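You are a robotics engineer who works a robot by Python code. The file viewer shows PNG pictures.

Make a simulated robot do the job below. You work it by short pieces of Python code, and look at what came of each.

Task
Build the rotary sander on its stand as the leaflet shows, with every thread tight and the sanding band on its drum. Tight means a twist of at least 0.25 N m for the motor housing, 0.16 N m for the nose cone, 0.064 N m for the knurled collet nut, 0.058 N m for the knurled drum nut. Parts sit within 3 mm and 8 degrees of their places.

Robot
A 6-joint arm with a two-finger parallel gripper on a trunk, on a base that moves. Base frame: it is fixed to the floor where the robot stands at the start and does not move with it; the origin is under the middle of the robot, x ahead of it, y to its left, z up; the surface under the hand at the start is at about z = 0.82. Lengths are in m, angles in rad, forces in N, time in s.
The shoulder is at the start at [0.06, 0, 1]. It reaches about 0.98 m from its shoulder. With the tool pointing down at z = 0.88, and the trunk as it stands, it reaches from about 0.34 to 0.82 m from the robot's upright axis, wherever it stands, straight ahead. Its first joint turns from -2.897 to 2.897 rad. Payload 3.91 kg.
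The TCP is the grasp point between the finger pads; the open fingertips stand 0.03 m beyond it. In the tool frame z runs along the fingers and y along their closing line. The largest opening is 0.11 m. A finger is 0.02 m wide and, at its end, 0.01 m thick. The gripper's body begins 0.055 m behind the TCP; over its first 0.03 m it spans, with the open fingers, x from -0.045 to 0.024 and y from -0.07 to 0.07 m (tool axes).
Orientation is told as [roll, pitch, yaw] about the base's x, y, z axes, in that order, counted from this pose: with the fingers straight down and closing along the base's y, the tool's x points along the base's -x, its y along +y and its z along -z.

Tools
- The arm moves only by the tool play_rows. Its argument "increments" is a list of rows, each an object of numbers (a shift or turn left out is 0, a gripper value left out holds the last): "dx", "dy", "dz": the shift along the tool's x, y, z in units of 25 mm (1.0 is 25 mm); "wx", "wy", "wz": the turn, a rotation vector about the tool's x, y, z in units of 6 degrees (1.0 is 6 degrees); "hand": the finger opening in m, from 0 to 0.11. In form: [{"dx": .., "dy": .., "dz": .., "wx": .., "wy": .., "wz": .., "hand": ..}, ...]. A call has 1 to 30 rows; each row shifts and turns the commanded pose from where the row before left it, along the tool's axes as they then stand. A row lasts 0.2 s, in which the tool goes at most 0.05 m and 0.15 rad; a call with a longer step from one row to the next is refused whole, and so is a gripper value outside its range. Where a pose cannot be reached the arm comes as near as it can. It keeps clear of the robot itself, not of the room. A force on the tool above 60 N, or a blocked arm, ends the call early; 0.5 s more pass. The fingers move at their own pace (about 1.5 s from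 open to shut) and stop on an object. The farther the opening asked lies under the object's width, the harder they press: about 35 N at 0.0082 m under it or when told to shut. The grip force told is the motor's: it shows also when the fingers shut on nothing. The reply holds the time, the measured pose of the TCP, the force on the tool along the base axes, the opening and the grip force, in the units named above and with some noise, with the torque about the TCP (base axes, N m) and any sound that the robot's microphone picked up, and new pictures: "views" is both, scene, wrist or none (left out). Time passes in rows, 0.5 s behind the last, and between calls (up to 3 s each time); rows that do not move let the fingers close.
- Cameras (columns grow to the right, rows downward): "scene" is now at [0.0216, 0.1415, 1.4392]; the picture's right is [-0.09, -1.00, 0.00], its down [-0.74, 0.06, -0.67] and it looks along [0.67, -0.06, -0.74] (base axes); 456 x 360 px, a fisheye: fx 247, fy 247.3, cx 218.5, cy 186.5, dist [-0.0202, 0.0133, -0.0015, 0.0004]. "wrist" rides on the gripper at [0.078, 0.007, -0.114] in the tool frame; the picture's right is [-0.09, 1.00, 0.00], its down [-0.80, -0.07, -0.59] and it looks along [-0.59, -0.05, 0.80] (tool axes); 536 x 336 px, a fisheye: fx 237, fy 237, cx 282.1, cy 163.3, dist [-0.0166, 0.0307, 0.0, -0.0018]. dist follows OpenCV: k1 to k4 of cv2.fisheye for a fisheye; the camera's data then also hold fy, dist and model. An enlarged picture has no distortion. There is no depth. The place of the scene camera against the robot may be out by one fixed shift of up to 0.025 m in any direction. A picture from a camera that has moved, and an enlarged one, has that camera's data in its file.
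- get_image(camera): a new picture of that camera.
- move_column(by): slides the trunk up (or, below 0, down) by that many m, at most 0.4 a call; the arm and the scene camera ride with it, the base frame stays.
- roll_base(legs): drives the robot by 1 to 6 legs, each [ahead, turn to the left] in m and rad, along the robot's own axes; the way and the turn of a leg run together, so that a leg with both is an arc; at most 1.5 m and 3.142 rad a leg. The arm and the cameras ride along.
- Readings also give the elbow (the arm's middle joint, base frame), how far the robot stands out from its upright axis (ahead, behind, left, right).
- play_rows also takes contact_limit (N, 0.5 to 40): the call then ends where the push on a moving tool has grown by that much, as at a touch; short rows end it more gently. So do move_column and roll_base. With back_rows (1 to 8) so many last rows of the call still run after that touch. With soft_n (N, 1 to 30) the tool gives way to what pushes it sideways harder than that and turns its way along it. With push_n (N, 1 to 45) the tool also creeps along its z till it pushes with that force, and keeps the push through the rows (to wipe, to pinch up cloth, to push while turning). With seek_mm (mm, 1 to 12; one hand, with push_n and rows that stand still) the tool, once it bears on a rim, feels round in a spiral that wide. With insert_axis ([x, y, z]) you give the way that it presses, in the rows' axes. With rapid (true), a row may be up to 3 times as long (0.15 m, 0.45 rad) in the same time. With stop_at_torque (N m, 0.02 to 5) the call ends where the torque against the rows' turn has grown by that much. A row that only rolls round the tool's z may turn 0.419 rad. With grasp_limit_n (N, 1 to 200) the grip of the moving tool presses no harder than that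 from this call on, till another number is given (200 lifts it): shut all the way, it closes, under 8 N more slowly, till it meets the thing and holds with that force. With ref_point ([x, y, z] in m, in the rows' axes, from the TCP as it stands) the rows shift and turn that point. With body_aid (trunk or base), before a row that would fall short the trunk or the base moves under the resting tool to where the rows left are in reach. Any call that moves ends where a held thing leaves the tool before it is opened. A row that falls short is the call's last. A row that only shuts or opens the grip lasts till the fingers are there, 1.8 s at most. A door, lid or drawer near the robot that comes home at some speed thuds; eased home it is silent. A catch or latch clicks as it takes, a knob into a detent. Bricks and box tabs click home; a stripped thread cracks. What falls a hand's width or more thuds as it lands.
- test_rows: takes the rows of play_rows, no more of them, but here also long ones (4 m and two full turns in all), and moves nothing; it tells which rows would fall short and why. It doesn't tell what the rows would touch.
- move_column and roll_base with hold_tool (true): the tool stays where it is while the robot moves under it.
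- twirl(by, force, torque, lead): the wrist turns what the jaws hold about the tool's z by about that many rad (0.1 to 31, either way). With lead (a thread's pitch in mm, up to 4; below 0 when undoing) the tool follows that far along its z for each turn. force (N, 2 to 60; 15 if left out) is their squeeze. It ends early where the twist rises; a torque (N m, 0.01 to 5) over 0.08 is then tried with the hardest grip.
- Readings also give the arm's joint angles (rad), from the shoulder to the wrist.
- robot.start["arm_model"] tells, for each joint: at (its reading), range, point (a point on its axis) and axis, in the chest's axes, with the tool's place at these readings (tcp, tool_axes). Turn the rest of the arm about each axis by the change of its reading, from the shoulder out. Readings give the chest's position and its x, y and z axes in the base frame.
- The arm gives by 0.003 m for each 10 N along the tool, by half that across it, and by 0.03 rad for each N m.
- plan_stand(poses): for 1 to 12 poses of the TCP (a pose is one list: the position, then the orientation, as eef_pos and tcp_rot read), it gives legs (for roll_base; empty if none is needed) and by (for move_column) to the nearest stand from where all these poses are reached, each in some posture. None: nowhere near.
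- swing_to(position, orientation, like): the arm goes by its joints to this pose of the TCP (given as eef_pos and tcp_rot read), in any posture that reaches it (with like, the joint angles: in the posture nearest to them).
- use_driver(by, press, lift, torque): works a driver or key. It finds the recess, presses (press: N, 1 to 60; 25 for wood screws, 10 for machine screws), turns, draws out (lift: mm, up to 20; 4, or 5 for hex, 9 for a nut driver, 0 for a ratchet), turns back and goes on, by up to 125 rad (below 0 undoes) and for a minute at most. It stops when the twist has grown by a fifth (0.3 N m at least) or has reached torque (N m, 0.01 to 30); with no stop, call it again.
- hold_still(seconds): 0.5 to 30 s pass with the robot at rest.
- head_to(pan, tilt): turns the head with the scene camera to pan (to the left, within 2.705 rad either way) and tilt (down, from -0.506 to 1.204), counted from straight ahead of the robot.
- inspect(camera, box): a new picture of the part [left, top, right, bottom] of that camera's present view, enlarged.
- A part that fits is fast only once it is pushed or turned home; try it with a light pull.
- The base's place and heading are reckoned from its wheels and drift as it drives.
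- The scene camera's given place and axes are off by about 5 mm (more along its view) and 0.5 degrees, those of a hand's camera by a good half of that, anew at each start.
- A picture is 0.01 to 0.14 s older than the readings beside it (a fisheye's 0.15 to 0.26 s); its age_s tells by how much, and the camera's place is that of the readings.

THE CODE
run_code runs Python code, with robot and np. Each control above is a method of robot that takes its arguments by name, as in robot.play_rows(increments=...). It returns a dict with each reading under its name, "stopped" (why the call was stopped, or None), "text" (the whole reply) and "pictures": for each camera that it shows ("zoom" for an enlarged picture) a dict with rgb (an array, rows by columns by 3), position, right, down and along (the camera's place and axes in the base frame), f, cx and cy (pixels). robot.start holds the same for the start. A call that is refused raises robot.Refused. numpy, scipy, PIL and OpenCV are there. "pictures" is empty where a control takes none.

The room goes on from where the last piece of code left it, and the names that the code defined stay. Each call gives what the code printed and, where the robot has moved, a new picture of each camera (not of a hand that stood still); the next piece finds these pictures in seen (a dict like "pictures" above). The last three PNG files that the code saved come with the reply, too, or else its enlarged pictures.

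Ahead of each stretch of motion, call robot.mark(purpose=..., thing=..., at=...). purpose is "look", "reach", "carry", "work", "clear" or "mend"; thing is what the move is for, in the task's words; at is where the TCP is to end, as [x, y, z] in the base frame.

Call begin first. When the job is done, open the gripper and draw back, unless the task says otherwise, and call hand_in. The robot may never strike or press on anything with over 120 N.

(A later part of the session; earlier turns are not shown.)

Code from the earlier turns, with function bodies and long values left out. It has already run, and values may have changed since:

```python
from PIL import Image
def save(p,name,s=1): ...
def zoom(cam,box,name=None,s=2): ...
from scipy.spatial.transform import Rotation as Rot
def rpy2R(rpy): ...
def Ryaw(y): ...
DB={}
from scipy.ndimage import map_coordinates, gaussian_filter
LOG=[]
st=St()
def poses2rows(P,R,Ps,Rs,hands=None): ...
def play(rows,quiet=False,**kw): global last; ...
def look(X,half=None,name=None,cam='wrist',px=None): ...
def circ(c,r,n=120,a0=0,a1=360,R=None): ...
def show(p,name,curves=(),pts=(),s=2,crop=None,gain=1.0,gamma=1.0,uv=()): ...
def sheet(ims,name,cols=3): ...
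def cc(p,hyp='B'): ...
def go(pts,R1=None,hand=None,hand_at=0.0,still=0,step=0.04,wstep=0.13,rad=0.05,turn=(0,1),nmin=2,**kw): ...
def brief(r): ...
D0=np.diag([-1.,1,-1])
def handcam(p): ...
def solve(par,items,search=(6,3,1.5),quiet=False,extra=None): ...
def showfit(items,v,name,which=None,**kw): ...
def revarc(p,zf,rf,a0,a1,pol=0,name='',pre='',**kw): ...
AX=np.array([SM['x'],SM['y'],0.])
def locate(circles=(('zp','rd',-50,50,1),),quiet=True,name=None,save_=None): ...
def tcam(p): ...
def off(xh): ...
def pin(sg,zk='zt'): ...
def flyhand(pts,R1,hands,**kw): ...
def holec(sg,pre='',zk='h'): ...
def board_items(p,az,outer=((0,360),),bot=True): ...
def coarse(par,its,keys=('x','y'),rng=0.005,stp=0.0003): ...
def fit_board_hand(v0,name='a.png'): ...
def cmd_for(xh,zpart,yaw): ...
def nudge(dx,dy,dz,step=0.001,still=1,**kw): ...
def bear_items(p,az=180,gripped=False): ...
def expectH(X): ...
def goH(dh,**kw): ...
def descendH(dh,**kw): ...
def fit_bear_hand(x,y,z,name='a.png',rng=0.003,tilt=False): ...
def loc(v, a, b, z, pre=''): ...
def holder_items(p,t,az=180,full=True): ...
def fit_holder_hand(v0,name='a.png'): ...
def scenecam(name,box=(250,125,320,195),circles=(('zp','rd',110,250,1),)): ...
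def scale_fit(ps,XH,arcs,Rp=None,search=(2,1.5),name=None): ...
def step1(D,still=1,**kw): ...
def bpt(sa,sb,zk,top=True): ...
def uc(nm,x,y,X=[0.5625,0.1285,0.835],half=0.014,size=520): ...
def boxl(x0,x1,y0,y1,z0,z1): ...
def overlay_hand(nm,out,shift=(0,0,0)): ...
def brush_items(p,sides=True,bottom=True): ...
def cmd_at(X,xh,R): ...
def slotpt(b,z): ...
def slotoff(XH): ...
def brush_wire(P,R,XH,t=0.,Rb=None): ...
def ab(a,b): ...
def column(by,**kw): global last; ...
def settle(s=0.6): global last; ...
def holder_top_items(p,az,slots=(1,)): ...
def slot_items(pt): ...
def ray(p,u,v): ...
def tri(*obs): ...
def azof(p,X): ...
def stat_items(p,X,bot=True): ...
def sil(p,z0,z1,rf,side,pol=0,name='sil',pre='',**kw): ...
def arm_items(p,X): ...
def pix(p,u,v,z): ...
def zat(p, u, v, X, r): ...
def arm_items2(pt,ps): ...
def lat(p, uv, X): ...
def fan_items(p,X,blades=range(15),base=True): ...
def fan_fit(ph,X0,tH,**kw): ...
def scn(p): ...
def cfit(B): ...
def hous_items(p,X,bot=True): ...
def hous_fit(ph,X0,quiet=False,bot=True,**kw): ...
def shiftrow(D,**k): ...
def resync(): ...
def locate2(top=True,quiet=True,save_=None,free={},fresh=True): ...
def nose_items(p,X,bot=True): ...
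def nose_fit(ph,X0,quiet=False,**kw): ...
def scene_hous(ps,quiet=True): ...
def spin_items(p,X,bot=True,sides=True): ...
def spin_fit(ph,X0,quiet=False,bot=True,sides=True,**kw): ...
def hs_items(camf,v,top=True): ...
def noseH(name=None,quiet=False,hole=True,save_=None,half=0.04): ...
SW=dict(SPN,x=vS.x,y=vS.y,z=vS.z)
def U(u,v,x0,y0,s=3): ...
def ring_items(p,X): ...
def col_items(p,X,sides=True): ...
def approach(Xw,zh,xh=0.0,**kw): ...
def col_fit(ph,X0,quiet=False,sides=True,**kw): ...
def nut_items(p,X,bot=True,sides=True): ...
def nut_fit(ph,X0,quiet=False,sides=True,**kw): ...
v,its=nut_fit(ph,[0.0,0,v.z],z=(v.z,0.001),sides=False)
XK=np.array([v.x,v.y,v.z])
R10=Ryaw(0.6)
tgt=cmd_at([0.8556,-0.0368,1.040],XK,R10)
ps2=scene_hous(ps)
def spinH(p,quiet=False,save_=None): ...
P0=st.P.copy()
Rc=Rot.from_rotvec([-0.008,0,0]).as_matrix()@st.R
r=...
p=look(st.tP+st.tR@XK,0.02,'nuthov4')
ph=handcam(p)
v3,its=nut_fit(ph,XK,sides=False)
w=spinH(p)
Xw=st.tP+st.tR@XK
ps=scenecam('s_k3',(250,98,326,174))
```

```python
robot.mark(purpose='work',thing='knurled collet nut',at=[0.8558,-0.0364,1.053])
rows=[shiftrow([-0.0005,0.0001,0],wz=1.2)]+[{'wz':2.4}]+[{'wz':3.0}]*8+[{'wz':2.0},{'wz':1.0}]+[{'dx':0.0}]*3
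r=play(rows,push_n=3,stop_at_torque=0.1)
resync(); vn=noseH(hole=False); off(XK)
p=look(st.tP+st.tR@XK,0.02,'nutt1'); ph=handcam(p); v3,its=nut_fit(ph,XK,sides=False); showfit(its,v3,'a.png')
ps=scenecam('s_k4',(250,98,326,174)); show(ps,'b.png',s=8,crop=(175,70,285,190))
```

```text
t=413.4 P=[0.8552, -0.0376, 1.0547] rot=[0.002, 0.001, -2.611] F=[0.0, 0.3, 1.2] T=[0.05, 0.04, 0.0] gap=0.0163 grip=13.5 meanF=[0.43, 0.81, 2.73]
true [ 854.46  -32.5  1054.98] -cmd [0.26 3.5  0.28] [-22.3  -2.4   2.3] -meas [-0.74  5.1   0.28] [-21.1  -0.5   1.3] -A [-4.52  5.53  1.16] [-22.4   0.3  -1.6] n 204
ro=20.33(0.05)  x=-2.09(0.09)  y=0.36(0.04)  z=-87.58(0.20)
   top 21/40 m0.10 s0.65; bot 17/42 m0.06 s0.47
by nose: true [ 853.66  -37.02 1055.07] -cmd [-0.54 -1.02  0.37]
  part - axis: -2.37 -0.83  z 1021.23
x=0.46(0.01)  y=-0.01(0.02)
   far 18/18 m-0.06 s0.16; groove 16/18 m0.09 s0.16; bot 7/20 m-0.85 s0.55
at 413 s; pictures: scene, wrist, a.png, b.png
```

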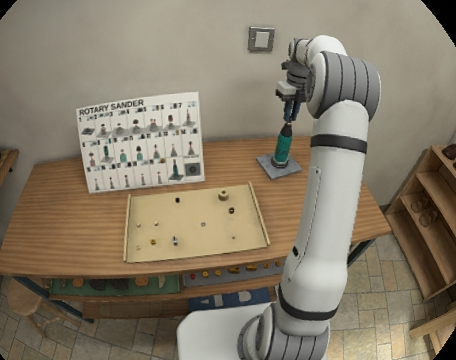

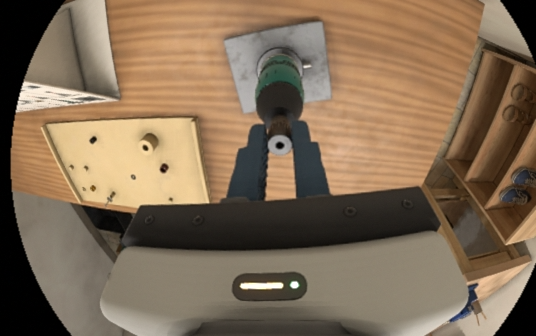

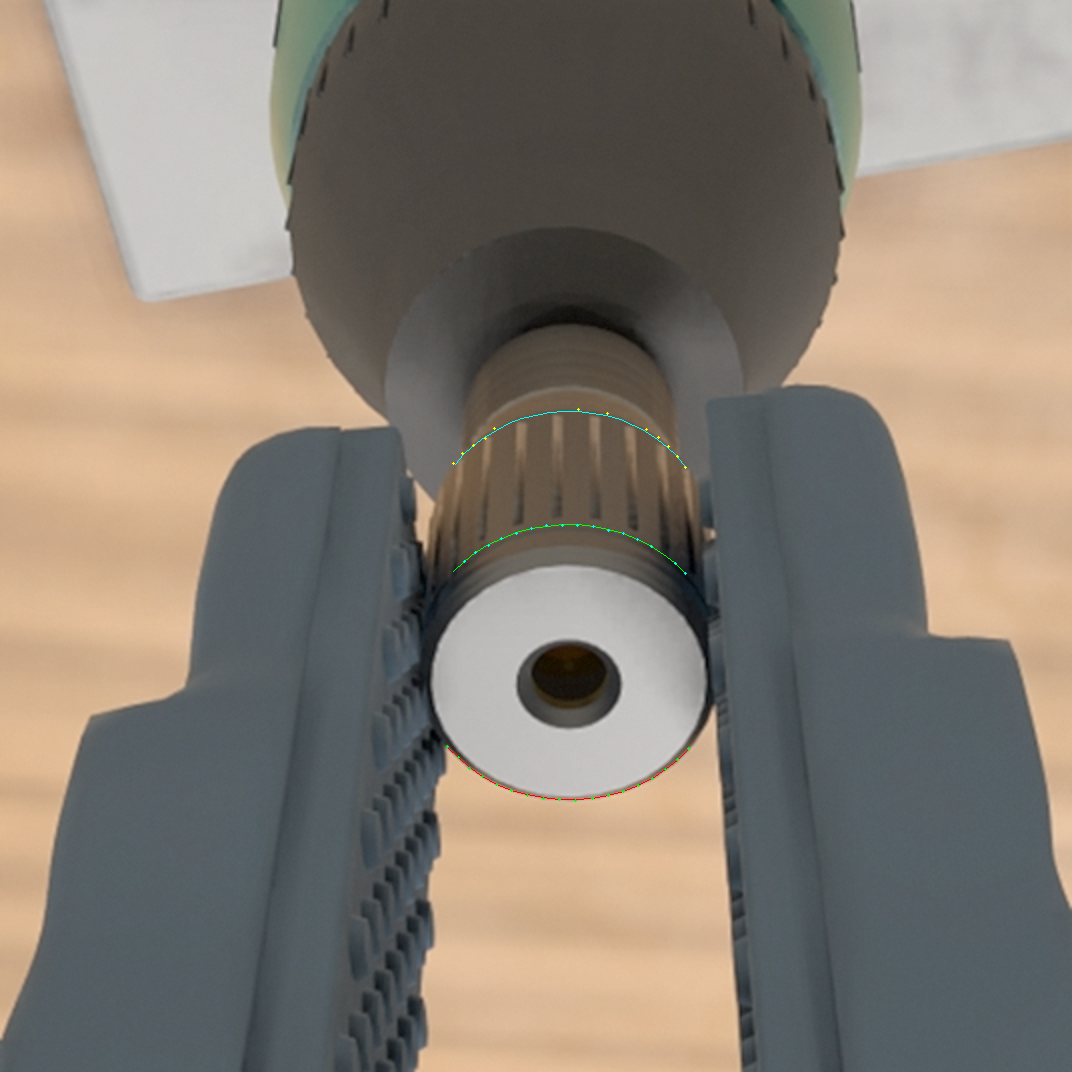

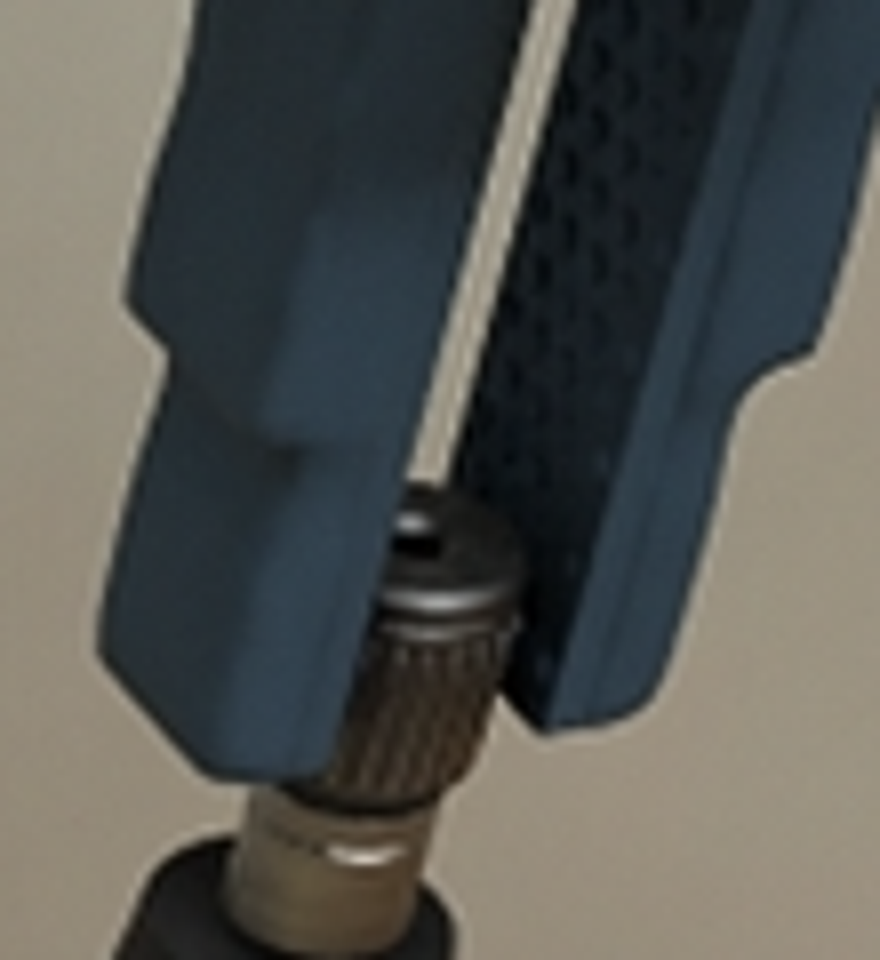

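```python
r=robot.twirl(by=14,force=12,torque=0.10,lead=1.2); last=r; LOG.append(r['text']); print(brief(r))
resync(); st.R=rpy2R(last['tcp_rot'])
ps=scenecam('s_k5',(250,98,326,174)); show(ps,'b.png',s=8,crop=(175,70,285,190))
p=look([AX[0],AX[1],1.02],0.02,'nutt2'); show(p,'a.png',gamma=0.7)
```

```text
t=465.6 P=[0.8555, -0.0371, 1.0523] rot=[-0.001, -0.021, -0.902] F=[-0.1, 0.1, 0.2] T=[0.01, 0.03, -0.01] gap=0.0263 grip=0.0 meanF=[-0.08, 0.06, 0.29] | fingers rolled: 13.998 | strokes: 6
at 466 s; pictures: scene, wrist, b.png, a.png
```

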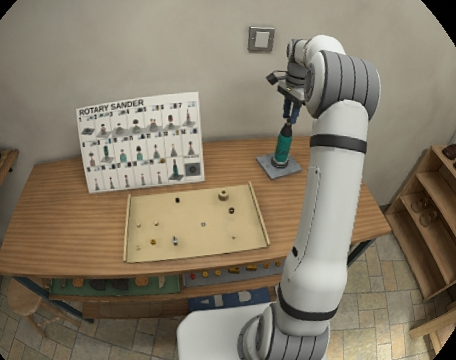

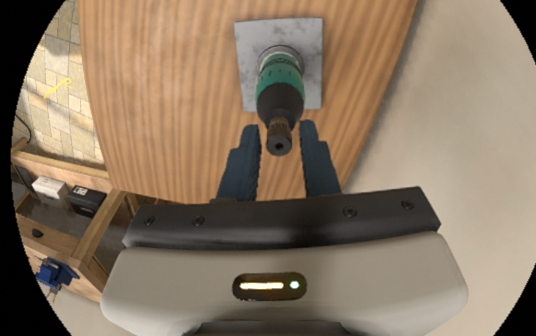

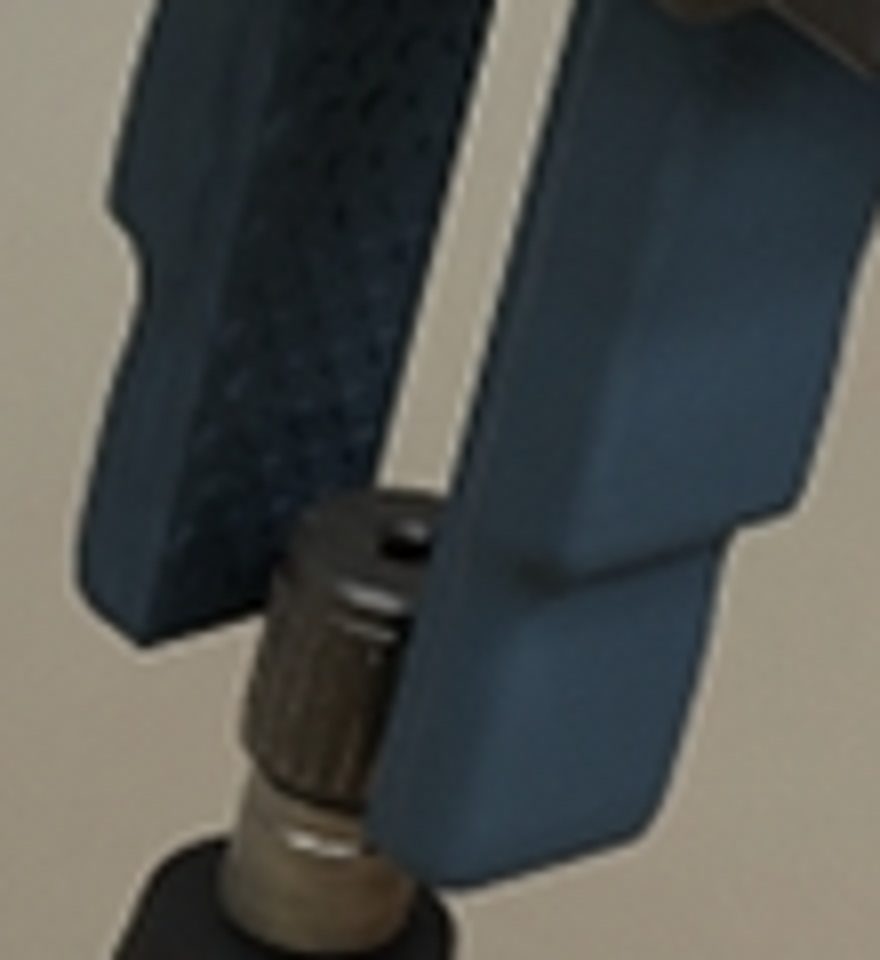

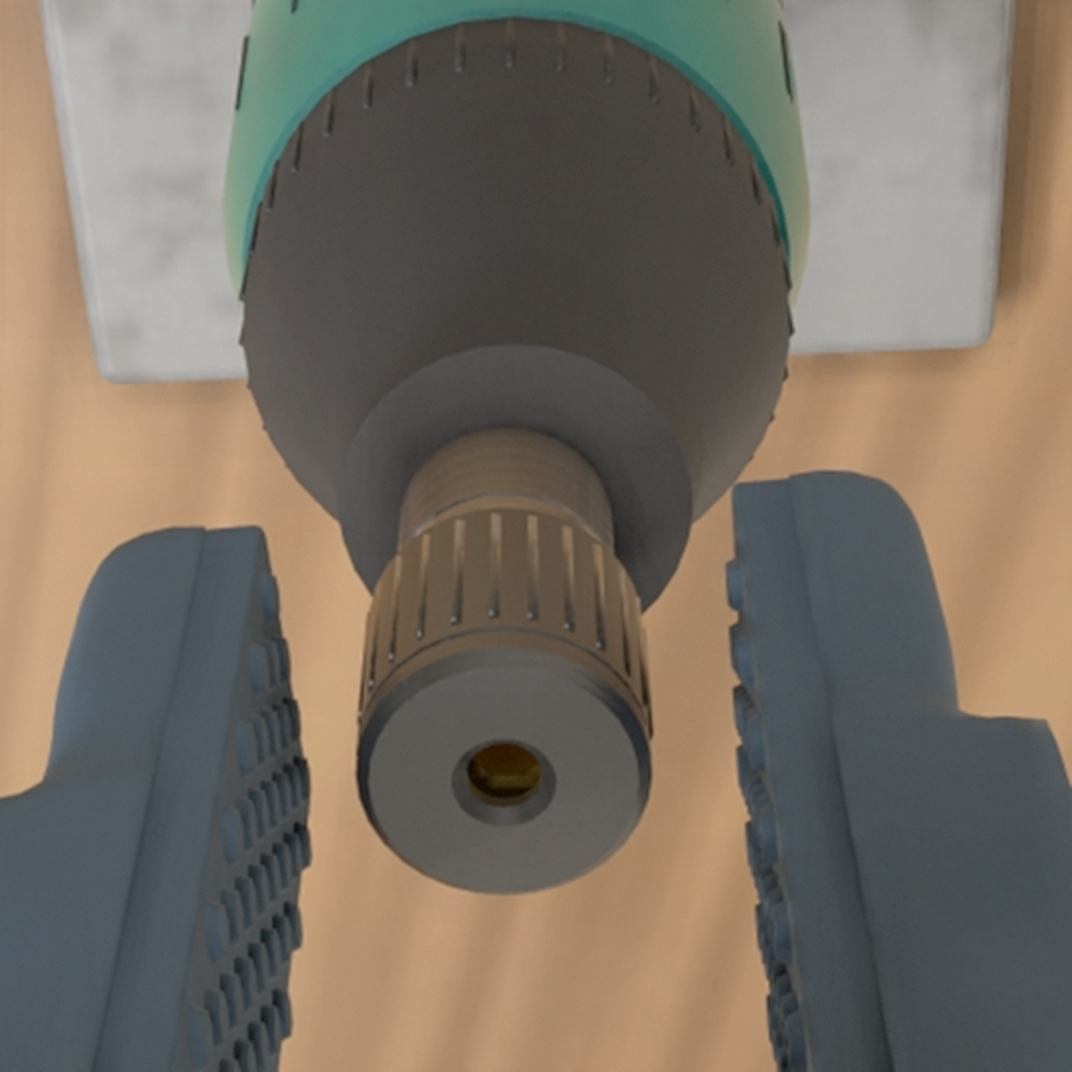

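```python
def gapfit(name,dz0,save_=None):
    p=cc(DB[name]); a=azof(p,AX); k=dict(gamma=0.7,minG=0.3)
    its=[revarc(p,0.0,0.007,a-45,a+45,-1,'sbot',n=20,**k),
         revarc(p,lambda v:v.d+0.017,0.00293,0,360,1,'hole',n=30,**k),revarc(p,lambda v:v.d+0.0162,0.0085,a+135,a+225,0,'far',n=18,**k)]
    par=dict(x=(AX[0],0.003),y=(AX[1],0.003),z=SW['z'],d=(dz0,0.002))
    v=solve(coarse(par,its,rng=0.003,stp=0.0002),its,(8,4,2,1.2)); print(name,'gap to shoulder %.2f'%((v.d-0.0125)*1000))
    return showfit(its,v,None,crop=(150,130,400,470),s=2)
sheet([gapfit(n,d) for n,d in (('nuthov4',0.015),('nutt1',0.0145),('nutt2',0.014))],'a.png',3)
print(LOG[-1])
```

```text
x=855.80(0.02)  y=-37.86(0.02)  d=15.39(0.05)
   sbot 20/20 m-0.03 s0.34; hole 25/30 m-0.23 s0.30; far 5/18 m0.45 s0.37
nuthov4 gap to shoulder 2.89
x=855.23(0.02)  y=-37.65(0.02)  d=15.38(0.04)
   sbot 20/20 m-0.02 s0.20; hole 30/30 m-0.09 s0.26; far 18/18 m0.36 s0.15
nutt1 gap to shoulder 2.88
x=855.33(0.02)  y=-37.83(0.02)  d=13.77(0.04)
   sbot 20/20 m-0.03 s0.21; hole 27/30 m-0.49 s0.37; far 18/18 m0.22 s0.14
nutt2 gap to shoulder 1.27
time: 465.6
eef_pos: [0.8555, -0.0371, 1.0523]
tcp_rot: [-0.001, -0.021, -0.902]
wrist_force: [-0.1, 0.1, 0.2]
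mean force: [-0.08, 0.06, 0.29]
ft_torque: [0.01, 0.03, -0.01]
finger_gap: 0.0263
grip_force: 0.0
joint angles: [0.264, 0.586, 0.0, 1.236, -0.019, 1.309, 0.984]
elbow: [0.4854, -0.0598, 1.3109]
trunk travel left (down, up): [-0.425, 0.185]
robot x, y, heading: [0.1775, -0.1023, 0.343]
stands out: [0.721, 0.26, 0.263, 0.263]
chest position: [0.177, -0.0998, 1.0003]
chest axes: [[0.9426, 0.3338, -0.0002], [-0.3338, 0.9426, 0.0], [0.0002, 0.0001, 1.0]]
head pan, tilt: [-0.087, 0.831]
fingers rolled: 13.998
strokes: 6
at 466 s; pictures: a.png
```

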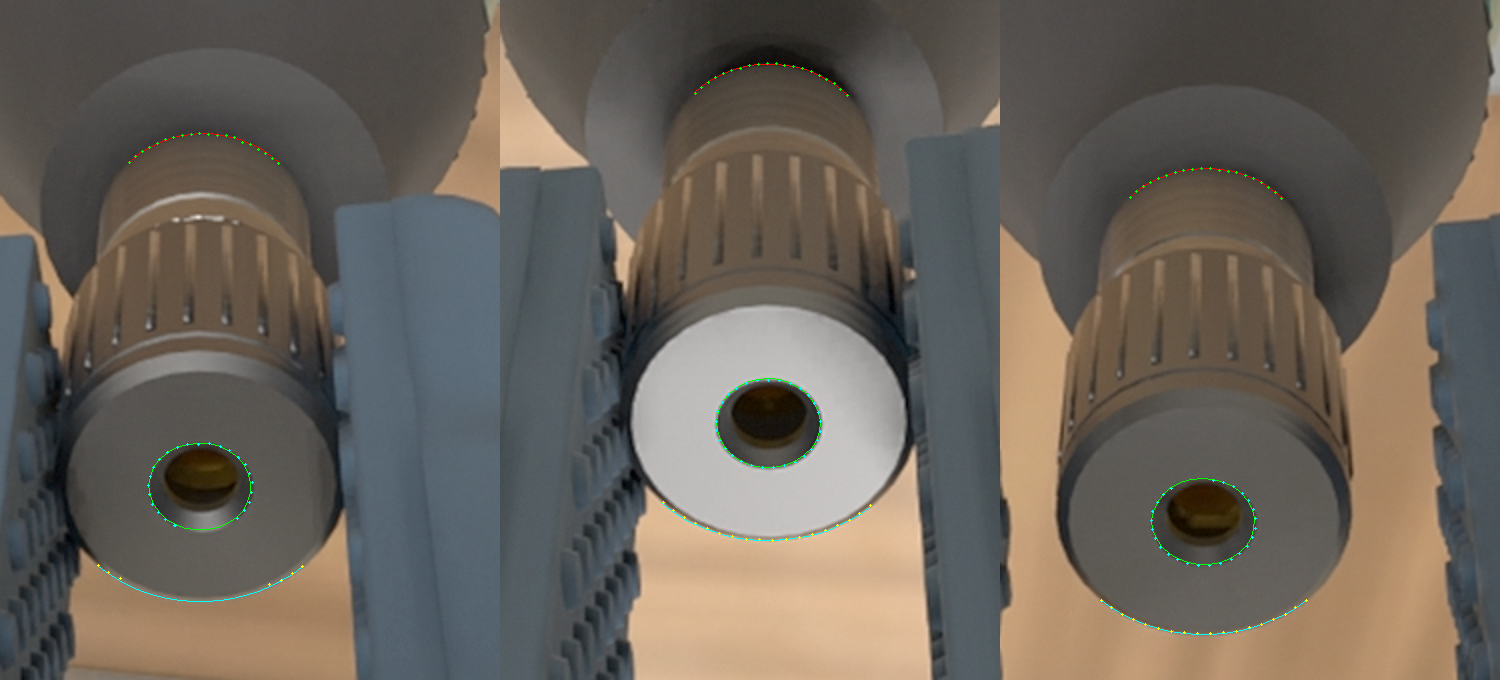

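```python
vn=noseH(hole=False); print(st.tR[:,2], last['tcp_rot'])
ph=handcam(DB['nutt2']); Xg=st.tR.T@(np.array([AX[0],AX[1],1.020])-st.tP); print(Xg*1000)
v3,its=nut_fit(ph,Xg,sides=True)
def hl(name,box):
    im=gaussian_filter(DB[name]['rgb'].astype(float).mean(2),0.6); x0,y0,x1,y1=box
    sub=im[y0:y1,x0:x1]; out=[]
    prof=sub.max(1); 
    for j in range(1,len(prof)-1):
        if prof[j]>prof[j-1] and prof[j]>=prof[j+1] and prof[j]>np.median(prof)+12:
            d=0.5*(prof[j-1]-prof[j+1])/(prof[j-1]-2*prof[j]+prof[j+1]); out.append((round(y0+j+d,2),x0+int(sub[j].argmax()),int(prof[j])))
    return out
for n,b in (('s_k3',(218,135,234,182)),('s_k4',(218,135,234,182)),('s_k5',(212,135,225,182))): print(n,hl(n,b))
```

```text
true [ 856.07  -37.3  1052.48] -cmd [ 1.57 -1.8   0.18] [ 2.2 -1.4  0.5] -meas [ 0.57 -0.2   0.18] [ 2.2 -1.4  0.5] -A [ 0.12 -0.43 -0.27] [ 3.8 -2.2  0.7] n 234
ro=20.57(0.03)  x=-1.53(0.08)  y=0.08(0.02)  z=-84.92(0.20)
   top 40/40 m-0.01 s0.24; bot 42/42 m0.01 s0.17
by nose: true [ 855.65  -36.18 1052.44] -cmd [ 1.15 -0.68  0.14]
[-0.0122  0.0171  0.9998] [-0.001, -0.021, -0.902]
[ -0.4306   0.0321 -32.4334]
x=0.05(0.02)  y=-0.55(0.02)
   far 18/18 m-0.05 s0.22; groove 3/18 m0.82 s0.17; side 8/8 m-0.06 s0.19; side 8/8 m0.07 s0.21; bot 6/20 m-0.95 s0.74
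s_k3 [(np.float64(142.12), 229, 135), (np.float64(167.11), 231, 146), (np.float64(171.06), 230, 144), (np.float64(175.01), 219, 162), (np.float64(178.45), 228, 142)]
s_k4 [(np.float64(144.83), 230, 142), (np.float64(148.89), 228, 92), (np.float64(170.11), 231, 143), (np.float64(174.8), 230, 142), (np.float64(177.03), 220, 160), (np.float64(178.69), 229, 143)]
s_k5 [(np.float64(144.3), 220, 102), (np.float64(171.39), 212, 76), (np.float64(174.88), 213, 130), (np.float64(179.36), 212, 71)]
at 466 s; pictures: 923_zoom.png, 925_zoom.png
```

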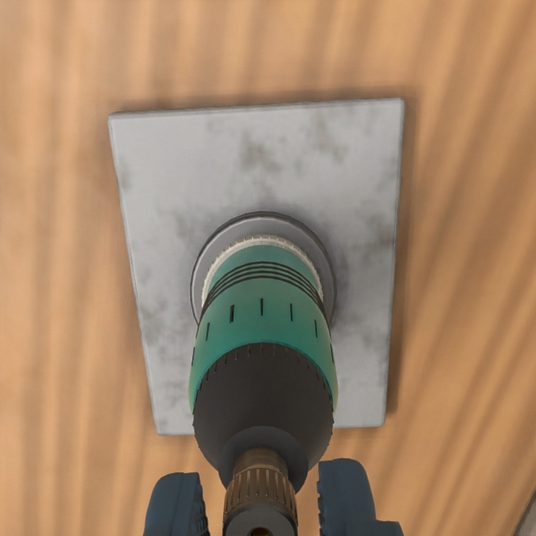

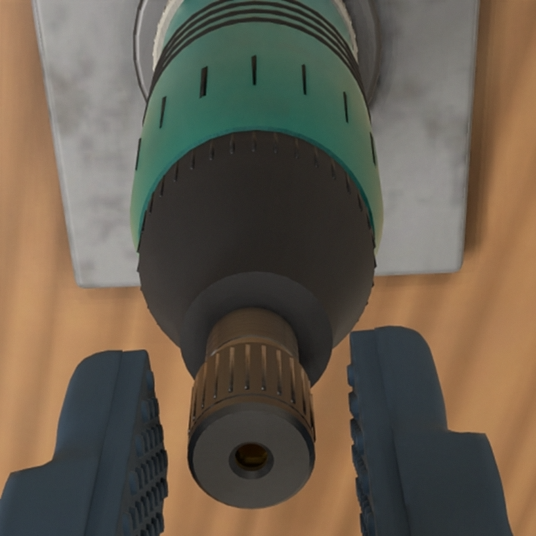

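```python
g=robot.get_image(camera='wrist'); print(g.keys()); print(g['text'][:300])
def torq(n=20):
    T=[];F=[]
    for i in range(n):
        g=robot.get_image(camera='scene')
        if 'ft_torque' not in g: return None
        T.append(g['ft_torque']); F.append(g['wrist_force'])
    T=np.array(T); print('T',np.round(T.mean(0),3),'sd',np.round(T.std(0),3),'F',np.round(np.mean(F,0),2),'t',g.get('time')); return T.mean(0)
torq(8)
p=look([AX[0],AX[1],1.013],0.008,'spz',px=28); a=p['rgb'].astype(float).mean(2); hp=a-gaussian_filter(a,8); Image.fromarray(np.clip(128+hp*14,0,255).astype(np.uint8)).resize((1072,1072)).save('a.png')
```

```text
dict_keys(['stopped', 'text', 'taken', 'pictures'])
taken
at 466 s; pictures: a.png
```

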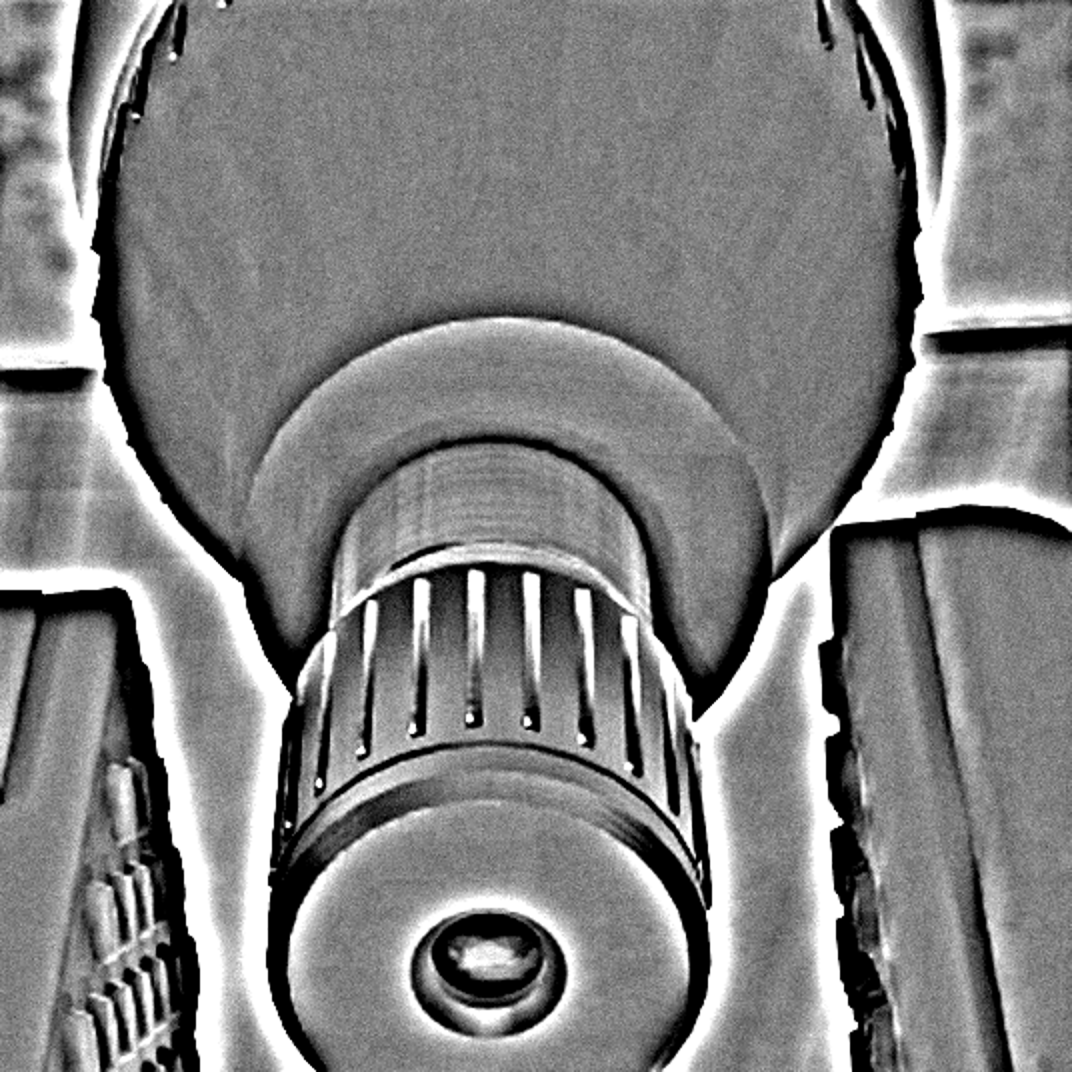

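```python
def yawto(dyaw,D=(0,0,0),Rend=None,wrow=0.13,still=0,**kw):
    "turn about the vertical by dyaw (any size); the shift and the straightening are done in the first rows"
    y0=np.arctan2((st.R@D0)[1,0],(st.R@D0)[0,0]); s=np.sign(dyaw); rows=[]; P,R=st.P,st.R
    Ps=[P+np.array(D)*f for f in (0.5,1)]; Rs=[Rot.from_matrix(R)*Rot.from_rotvec(Rot.from_matrix(R.T@Ryaw(y0+s*0.2)).as_rotvec()*f) for f in (0.4,1)]
    rows=poses2rows(P,R,np.array(Ps),[x.as_matrix() for x in Rs],[None,None])
    rest=abs(dyaw)-0.2; n=int(np.ceil(rest/0.36))+1; w=np.ones(n); w[0]=0.7; w[-1]=0.45; w*=rest/w.sum()
    rows+=[{'wz':float(-s*x/np.radians(6))} for x in w]+[{'dx':0.0}]*still
    r=play(rows,**kw); st.P=Ps[-1]; st.R=Ryaw(y0+dyaw); return r
robot.mark(purpose='work',thing='knurled collet nut',at=[0.8557,-0.0369,1.053])
yawto(2.9,D=(0.0,-0.0006,0.0006),still=3)
p=look([AX[0],AX[1],1.02],0.02,'nutt3'); ph=handcam(p); v3,its=nut_fit(ph,[0,0,-0.033],sides=True); showfit(its,v3,'a.png'); print(last['joint angles'])
```

```text
t=468.5 P=[0.8551, -0.0371, 1.0519] rot=[-0.006, -0.003, 1.997] F=[0.4, -0.8, -0.2] T=[-0.01, 0.01, -0.01] gap=0.0263 grip=0.0 meanF=[0.22, 0.04, -0.16]
x=-0.65(0.02)  y=-0.20(0.01)
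   far 18/18 m-0.16 s0.11; groove 11/18 m-0.06 s0.24; side 8/8 m0.12 s0.21; side 8/8 m0.08 s0.14; bot 20/20 m-0.40 s0.39
[0.272, 0.59, 0.0, 1.229, 0.005, 1.319, -1.93]
at 469 s; pictures: scene, wrist, a.png
```

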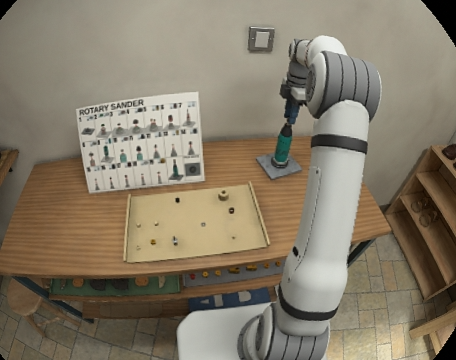

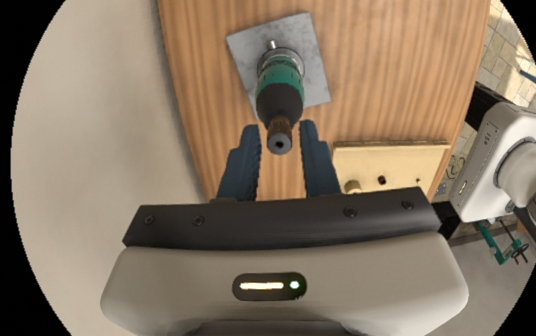

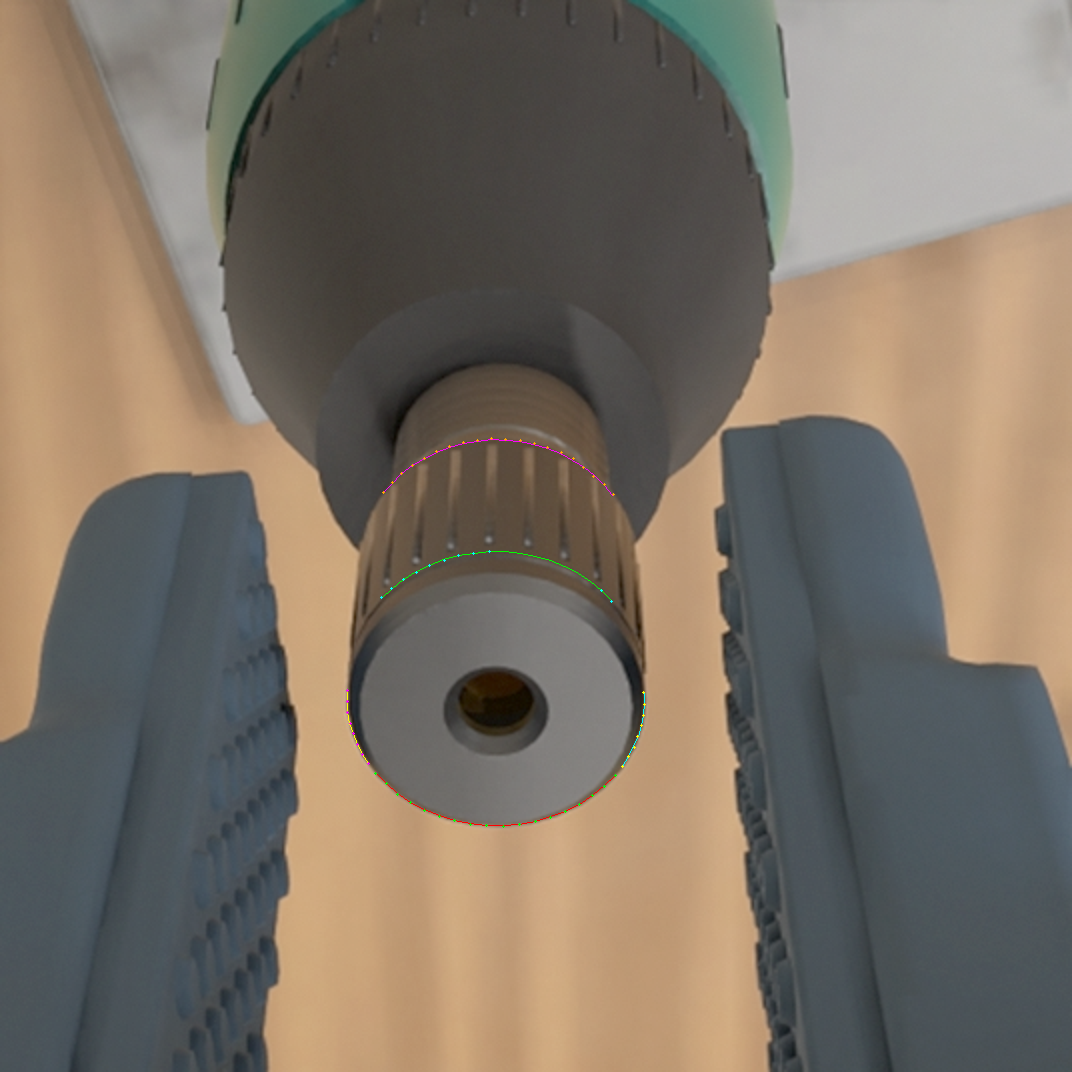

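View /tmp

```text
4.0K	/tmp
```

```python
import inspect
p=look([AX[0],AX[1],1.022],0.02,'nutt4'); show(p,'a.png',gamma=0.7)
im=gapfit('nutt4',0.0138); im.save('b.png')
import os; print(os.getcwd()); print([k for k in DB if 'leaf' in k.lower()])
```

```text
x=855.79(0.02)  y=-38.01(0.02)  d=13.67(0.04)
   sbot 20/20 m-0.01 s0.10; hole 30/30 m-0.26 s0.34; far 18/18 m0.27 s0.09
nutt4 gap to shoulder 1.17
/workdir/runs/start0
[]
at 469 s; pictures: a.png, b.png
```

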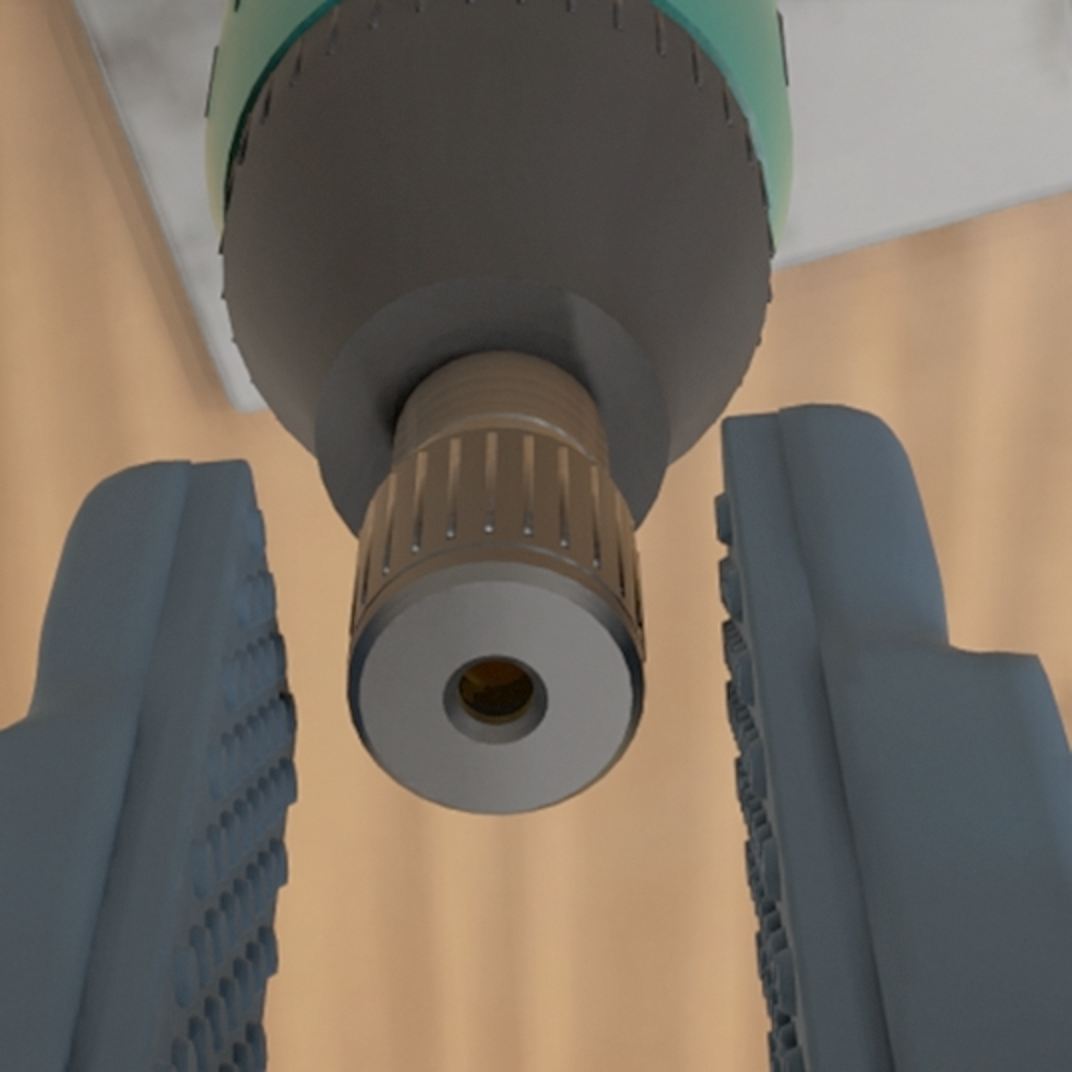

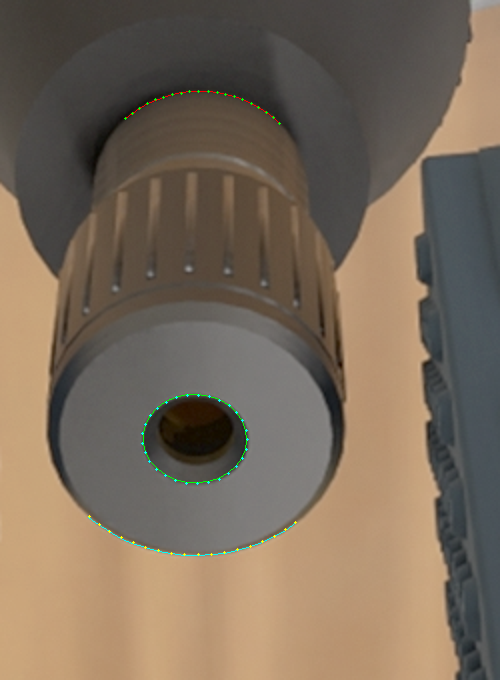

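```python
print(list(DB.keys()))
import glob; print(sorted(glob.glob('*.png'))[:200])
r=robot.get_image(camera='scene'); p=r['pictures']['scene']; save(p,'a.png',2)
```

```text
['w1a', 'w1b', 's1a', 's1b', 's1c', 's1d', 'L1', 'L2', 'L3', 'fing2_-1', 'fing2_1', 'w2ring', 'w2washer', 'w2holder', 'w2colletnut', 'w2band', 'w2brush1', 'w2fan', 'w2drum', 'w2nose', 'w2brush2', 'w2arm', 's2f', 'w3ring', 'w3washer', 'w3colletnut', 'w3band', 'w3fan', 'w3drum', 'w3nose', 'w3holder', 'w4ring', 'w4washer', 'w4colletnut', 'w4fan', 'w4drum', 'w4nose', 's4', 'w5ring', 'w5washer', 'w5colletnut', 'w5fan', 'w5drum', 'w5nose', 'h_ring', 'w6st', 'w6pl', 's6', 'h_ring2', 'w7st', 'w7pl', 's7', 'w8pl', 'w9pl', 'w10pl', 'tmp', 'w11pl', 'w_ringseat', 's8', 'w12pl', 'w_pins', 'w_board', 'w20bearing1', 'w20drumnut', 'w20collet', 'w20mandrel', 'w20spindle', 'w20brush2', 's20', 'h_board', 'w13pl', 'w14pl', 'w15pl', 'w16pl', 'L4', 'h_b1', 's21', 'h_b', 'w17pl', 's22', 'w18pl', 'w19pl', 'w20pl', 'h_h1', 'w30brush1', 'w30spindle', 'w30washer', 'w30colletnut', 'h_h2', 'h_h3', 'h_h4', 'w21pl', 's30', 'w22pl', 'w23pl', 's31', 'w24pl', 'w25pl', 'w26pl', 'w27pl', 'w28pl', 'w29pl', 'w30pl', 'w_holder', 'L5', 'h_br1', 'w40arm', 'h_br2', 'w31pl', 's40', 'w32pl', 'w33pl', 'w34pl', 'w35pl', 'w36pl', 'w37pl', 'w38pl', 'w39pl', 'w40pl', 'w41pl', 'w42pl', 'w43pl', 'w_br3', 's41', 'w41stator', 'w41arm', 'b2chk', 'b2hold', 'w44pl', 'b2hov', 'w45pl', 'b2hov2', 'w46pl', 'b2in', 'b2rel', 'st2', 'sthov', 'arm2', 'sthold', 'w47pl', 'sthov2', 'w48pl', 'sthov3', 'w49pl', 'sthov4', 'w50pl', 'strel', 'armhov', 'armhold', 'w51pl', 'armhov2', 's_arm', 's_arm2', 'w52pl', 'armin', 'w53pl', 'armin2', 'w54pl', 'armrel', 's_arm3', 'fanhov', 'f_nose', 'f_bear', 'f_mand', 'f_spin', 'f_wash', 'f_cnut', 'f_hous', 'fanlow', 'fanhold', 'w55pl',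 'fanhov2', 's_fan', 'w56pl', 'fanon', 's_fan2', 'w57pl', 'fanrel', 's_fan3', 's_hous', 'houshov', 'h_dnut', 'h_collet', 'h_mand', 'h_spin', 'h_drum', 'houslow', 'houshold', 'w58pl', 'houshov2', 's_h1', 'w59pl', 'houslow2', 's_h2', 'w60pl', 'houslow3', 's_h3', 'w61pl', 'houst1', 's_h4', 'w62pl', 's_h5', 'houst2', 'w63pl', 'be2hov', 's_h6', 'w64pl', 'be2hov2', 's_b2', 'w65pl', 'w65plh', 'w66pl', 'w66plh', 's_b3', 'w67pl', 'w67plh', 'w68pl', 'w68plh', 'be2rel', 'nosehov', 'n_drum', 'n_band', 'noselow', 'nosehold', 'w69pl', 'w69plh', 'nosehov2', 's_n1', 'w70pl', 'w71pl', 'w71plh', 'w72pl', 'w72plh', 'nosehov3', 's_n2', 'w73pl', 'w73plh', 'nosehov4', 's_n3', 'w74pl', 'w74plh', 'noset1', 's_n4', 'w75pl', 'w75plh', 's_n5', 'noset2', 's_spin', 'spinhov', 'sp_mand', 'spinlow', 'spinhold', 'w76pl', 'w76plh', 'spinhov2', 's_p1', 'w77pl', 'tmpn', 'w78pl', 's_p2', 'w79pl', 'spinrel', 'colhov', 'c_dnut', 'collow', 'colhold', 'w80pl', 'colhov2', 's_c1', 'w81pl', 'colhov3', 's_c2', 'w82pl', 'colin', 's_c3', 'w83pl', 'colrel', 's_c4', 's_cn', 'nuthov', 'k_band', 'nutlow', 'nuthold', 'w84pl', 'nuthov2', 's_k1', 'w85pl', 'nuthov3', 's_k2', 'w86pl', 'nuthov4', 's_k3', 'w87pl', 'nutt1', 's_k4', 's_k5', 'nutt2', 'w88pl', 'spz', 'nutt3', 'nutt4']
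['a.png', 'b.png', 'c.png']
at 469 s; pictures: a.png
```

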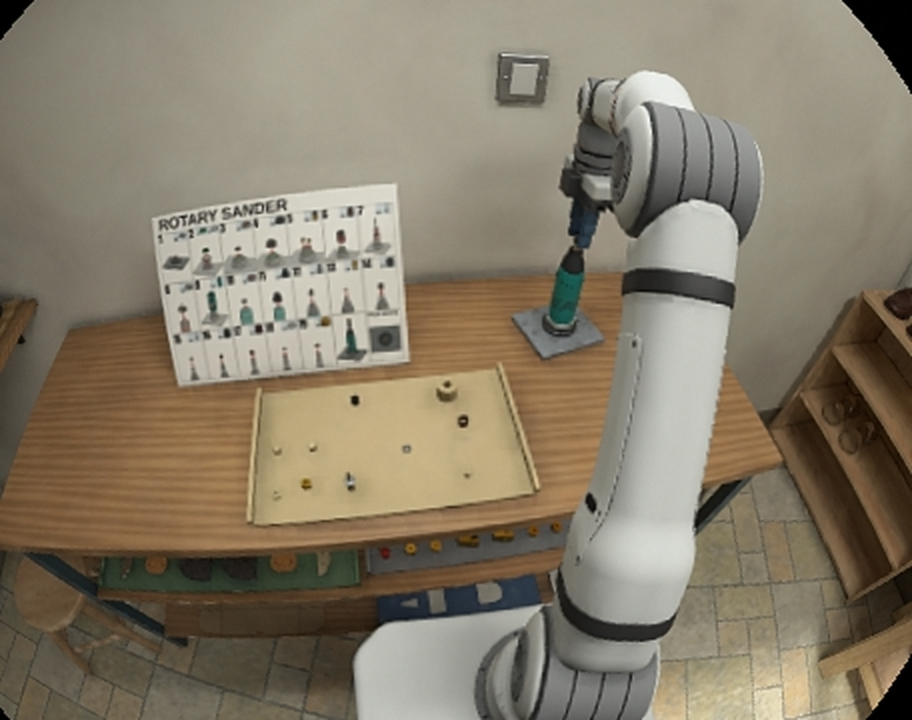

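```python
p=zoom('scene',[140,122,206,168]); save(p,'a.png',2)
p=zoom('scene',[84,152,150,198]); save(p,'b.png',2)
p=zoom('scene',[140,146,210,192]); save(p,'c.png',2)
```

```text
at 469 s; pictures: a.png, b.png, c.png
```

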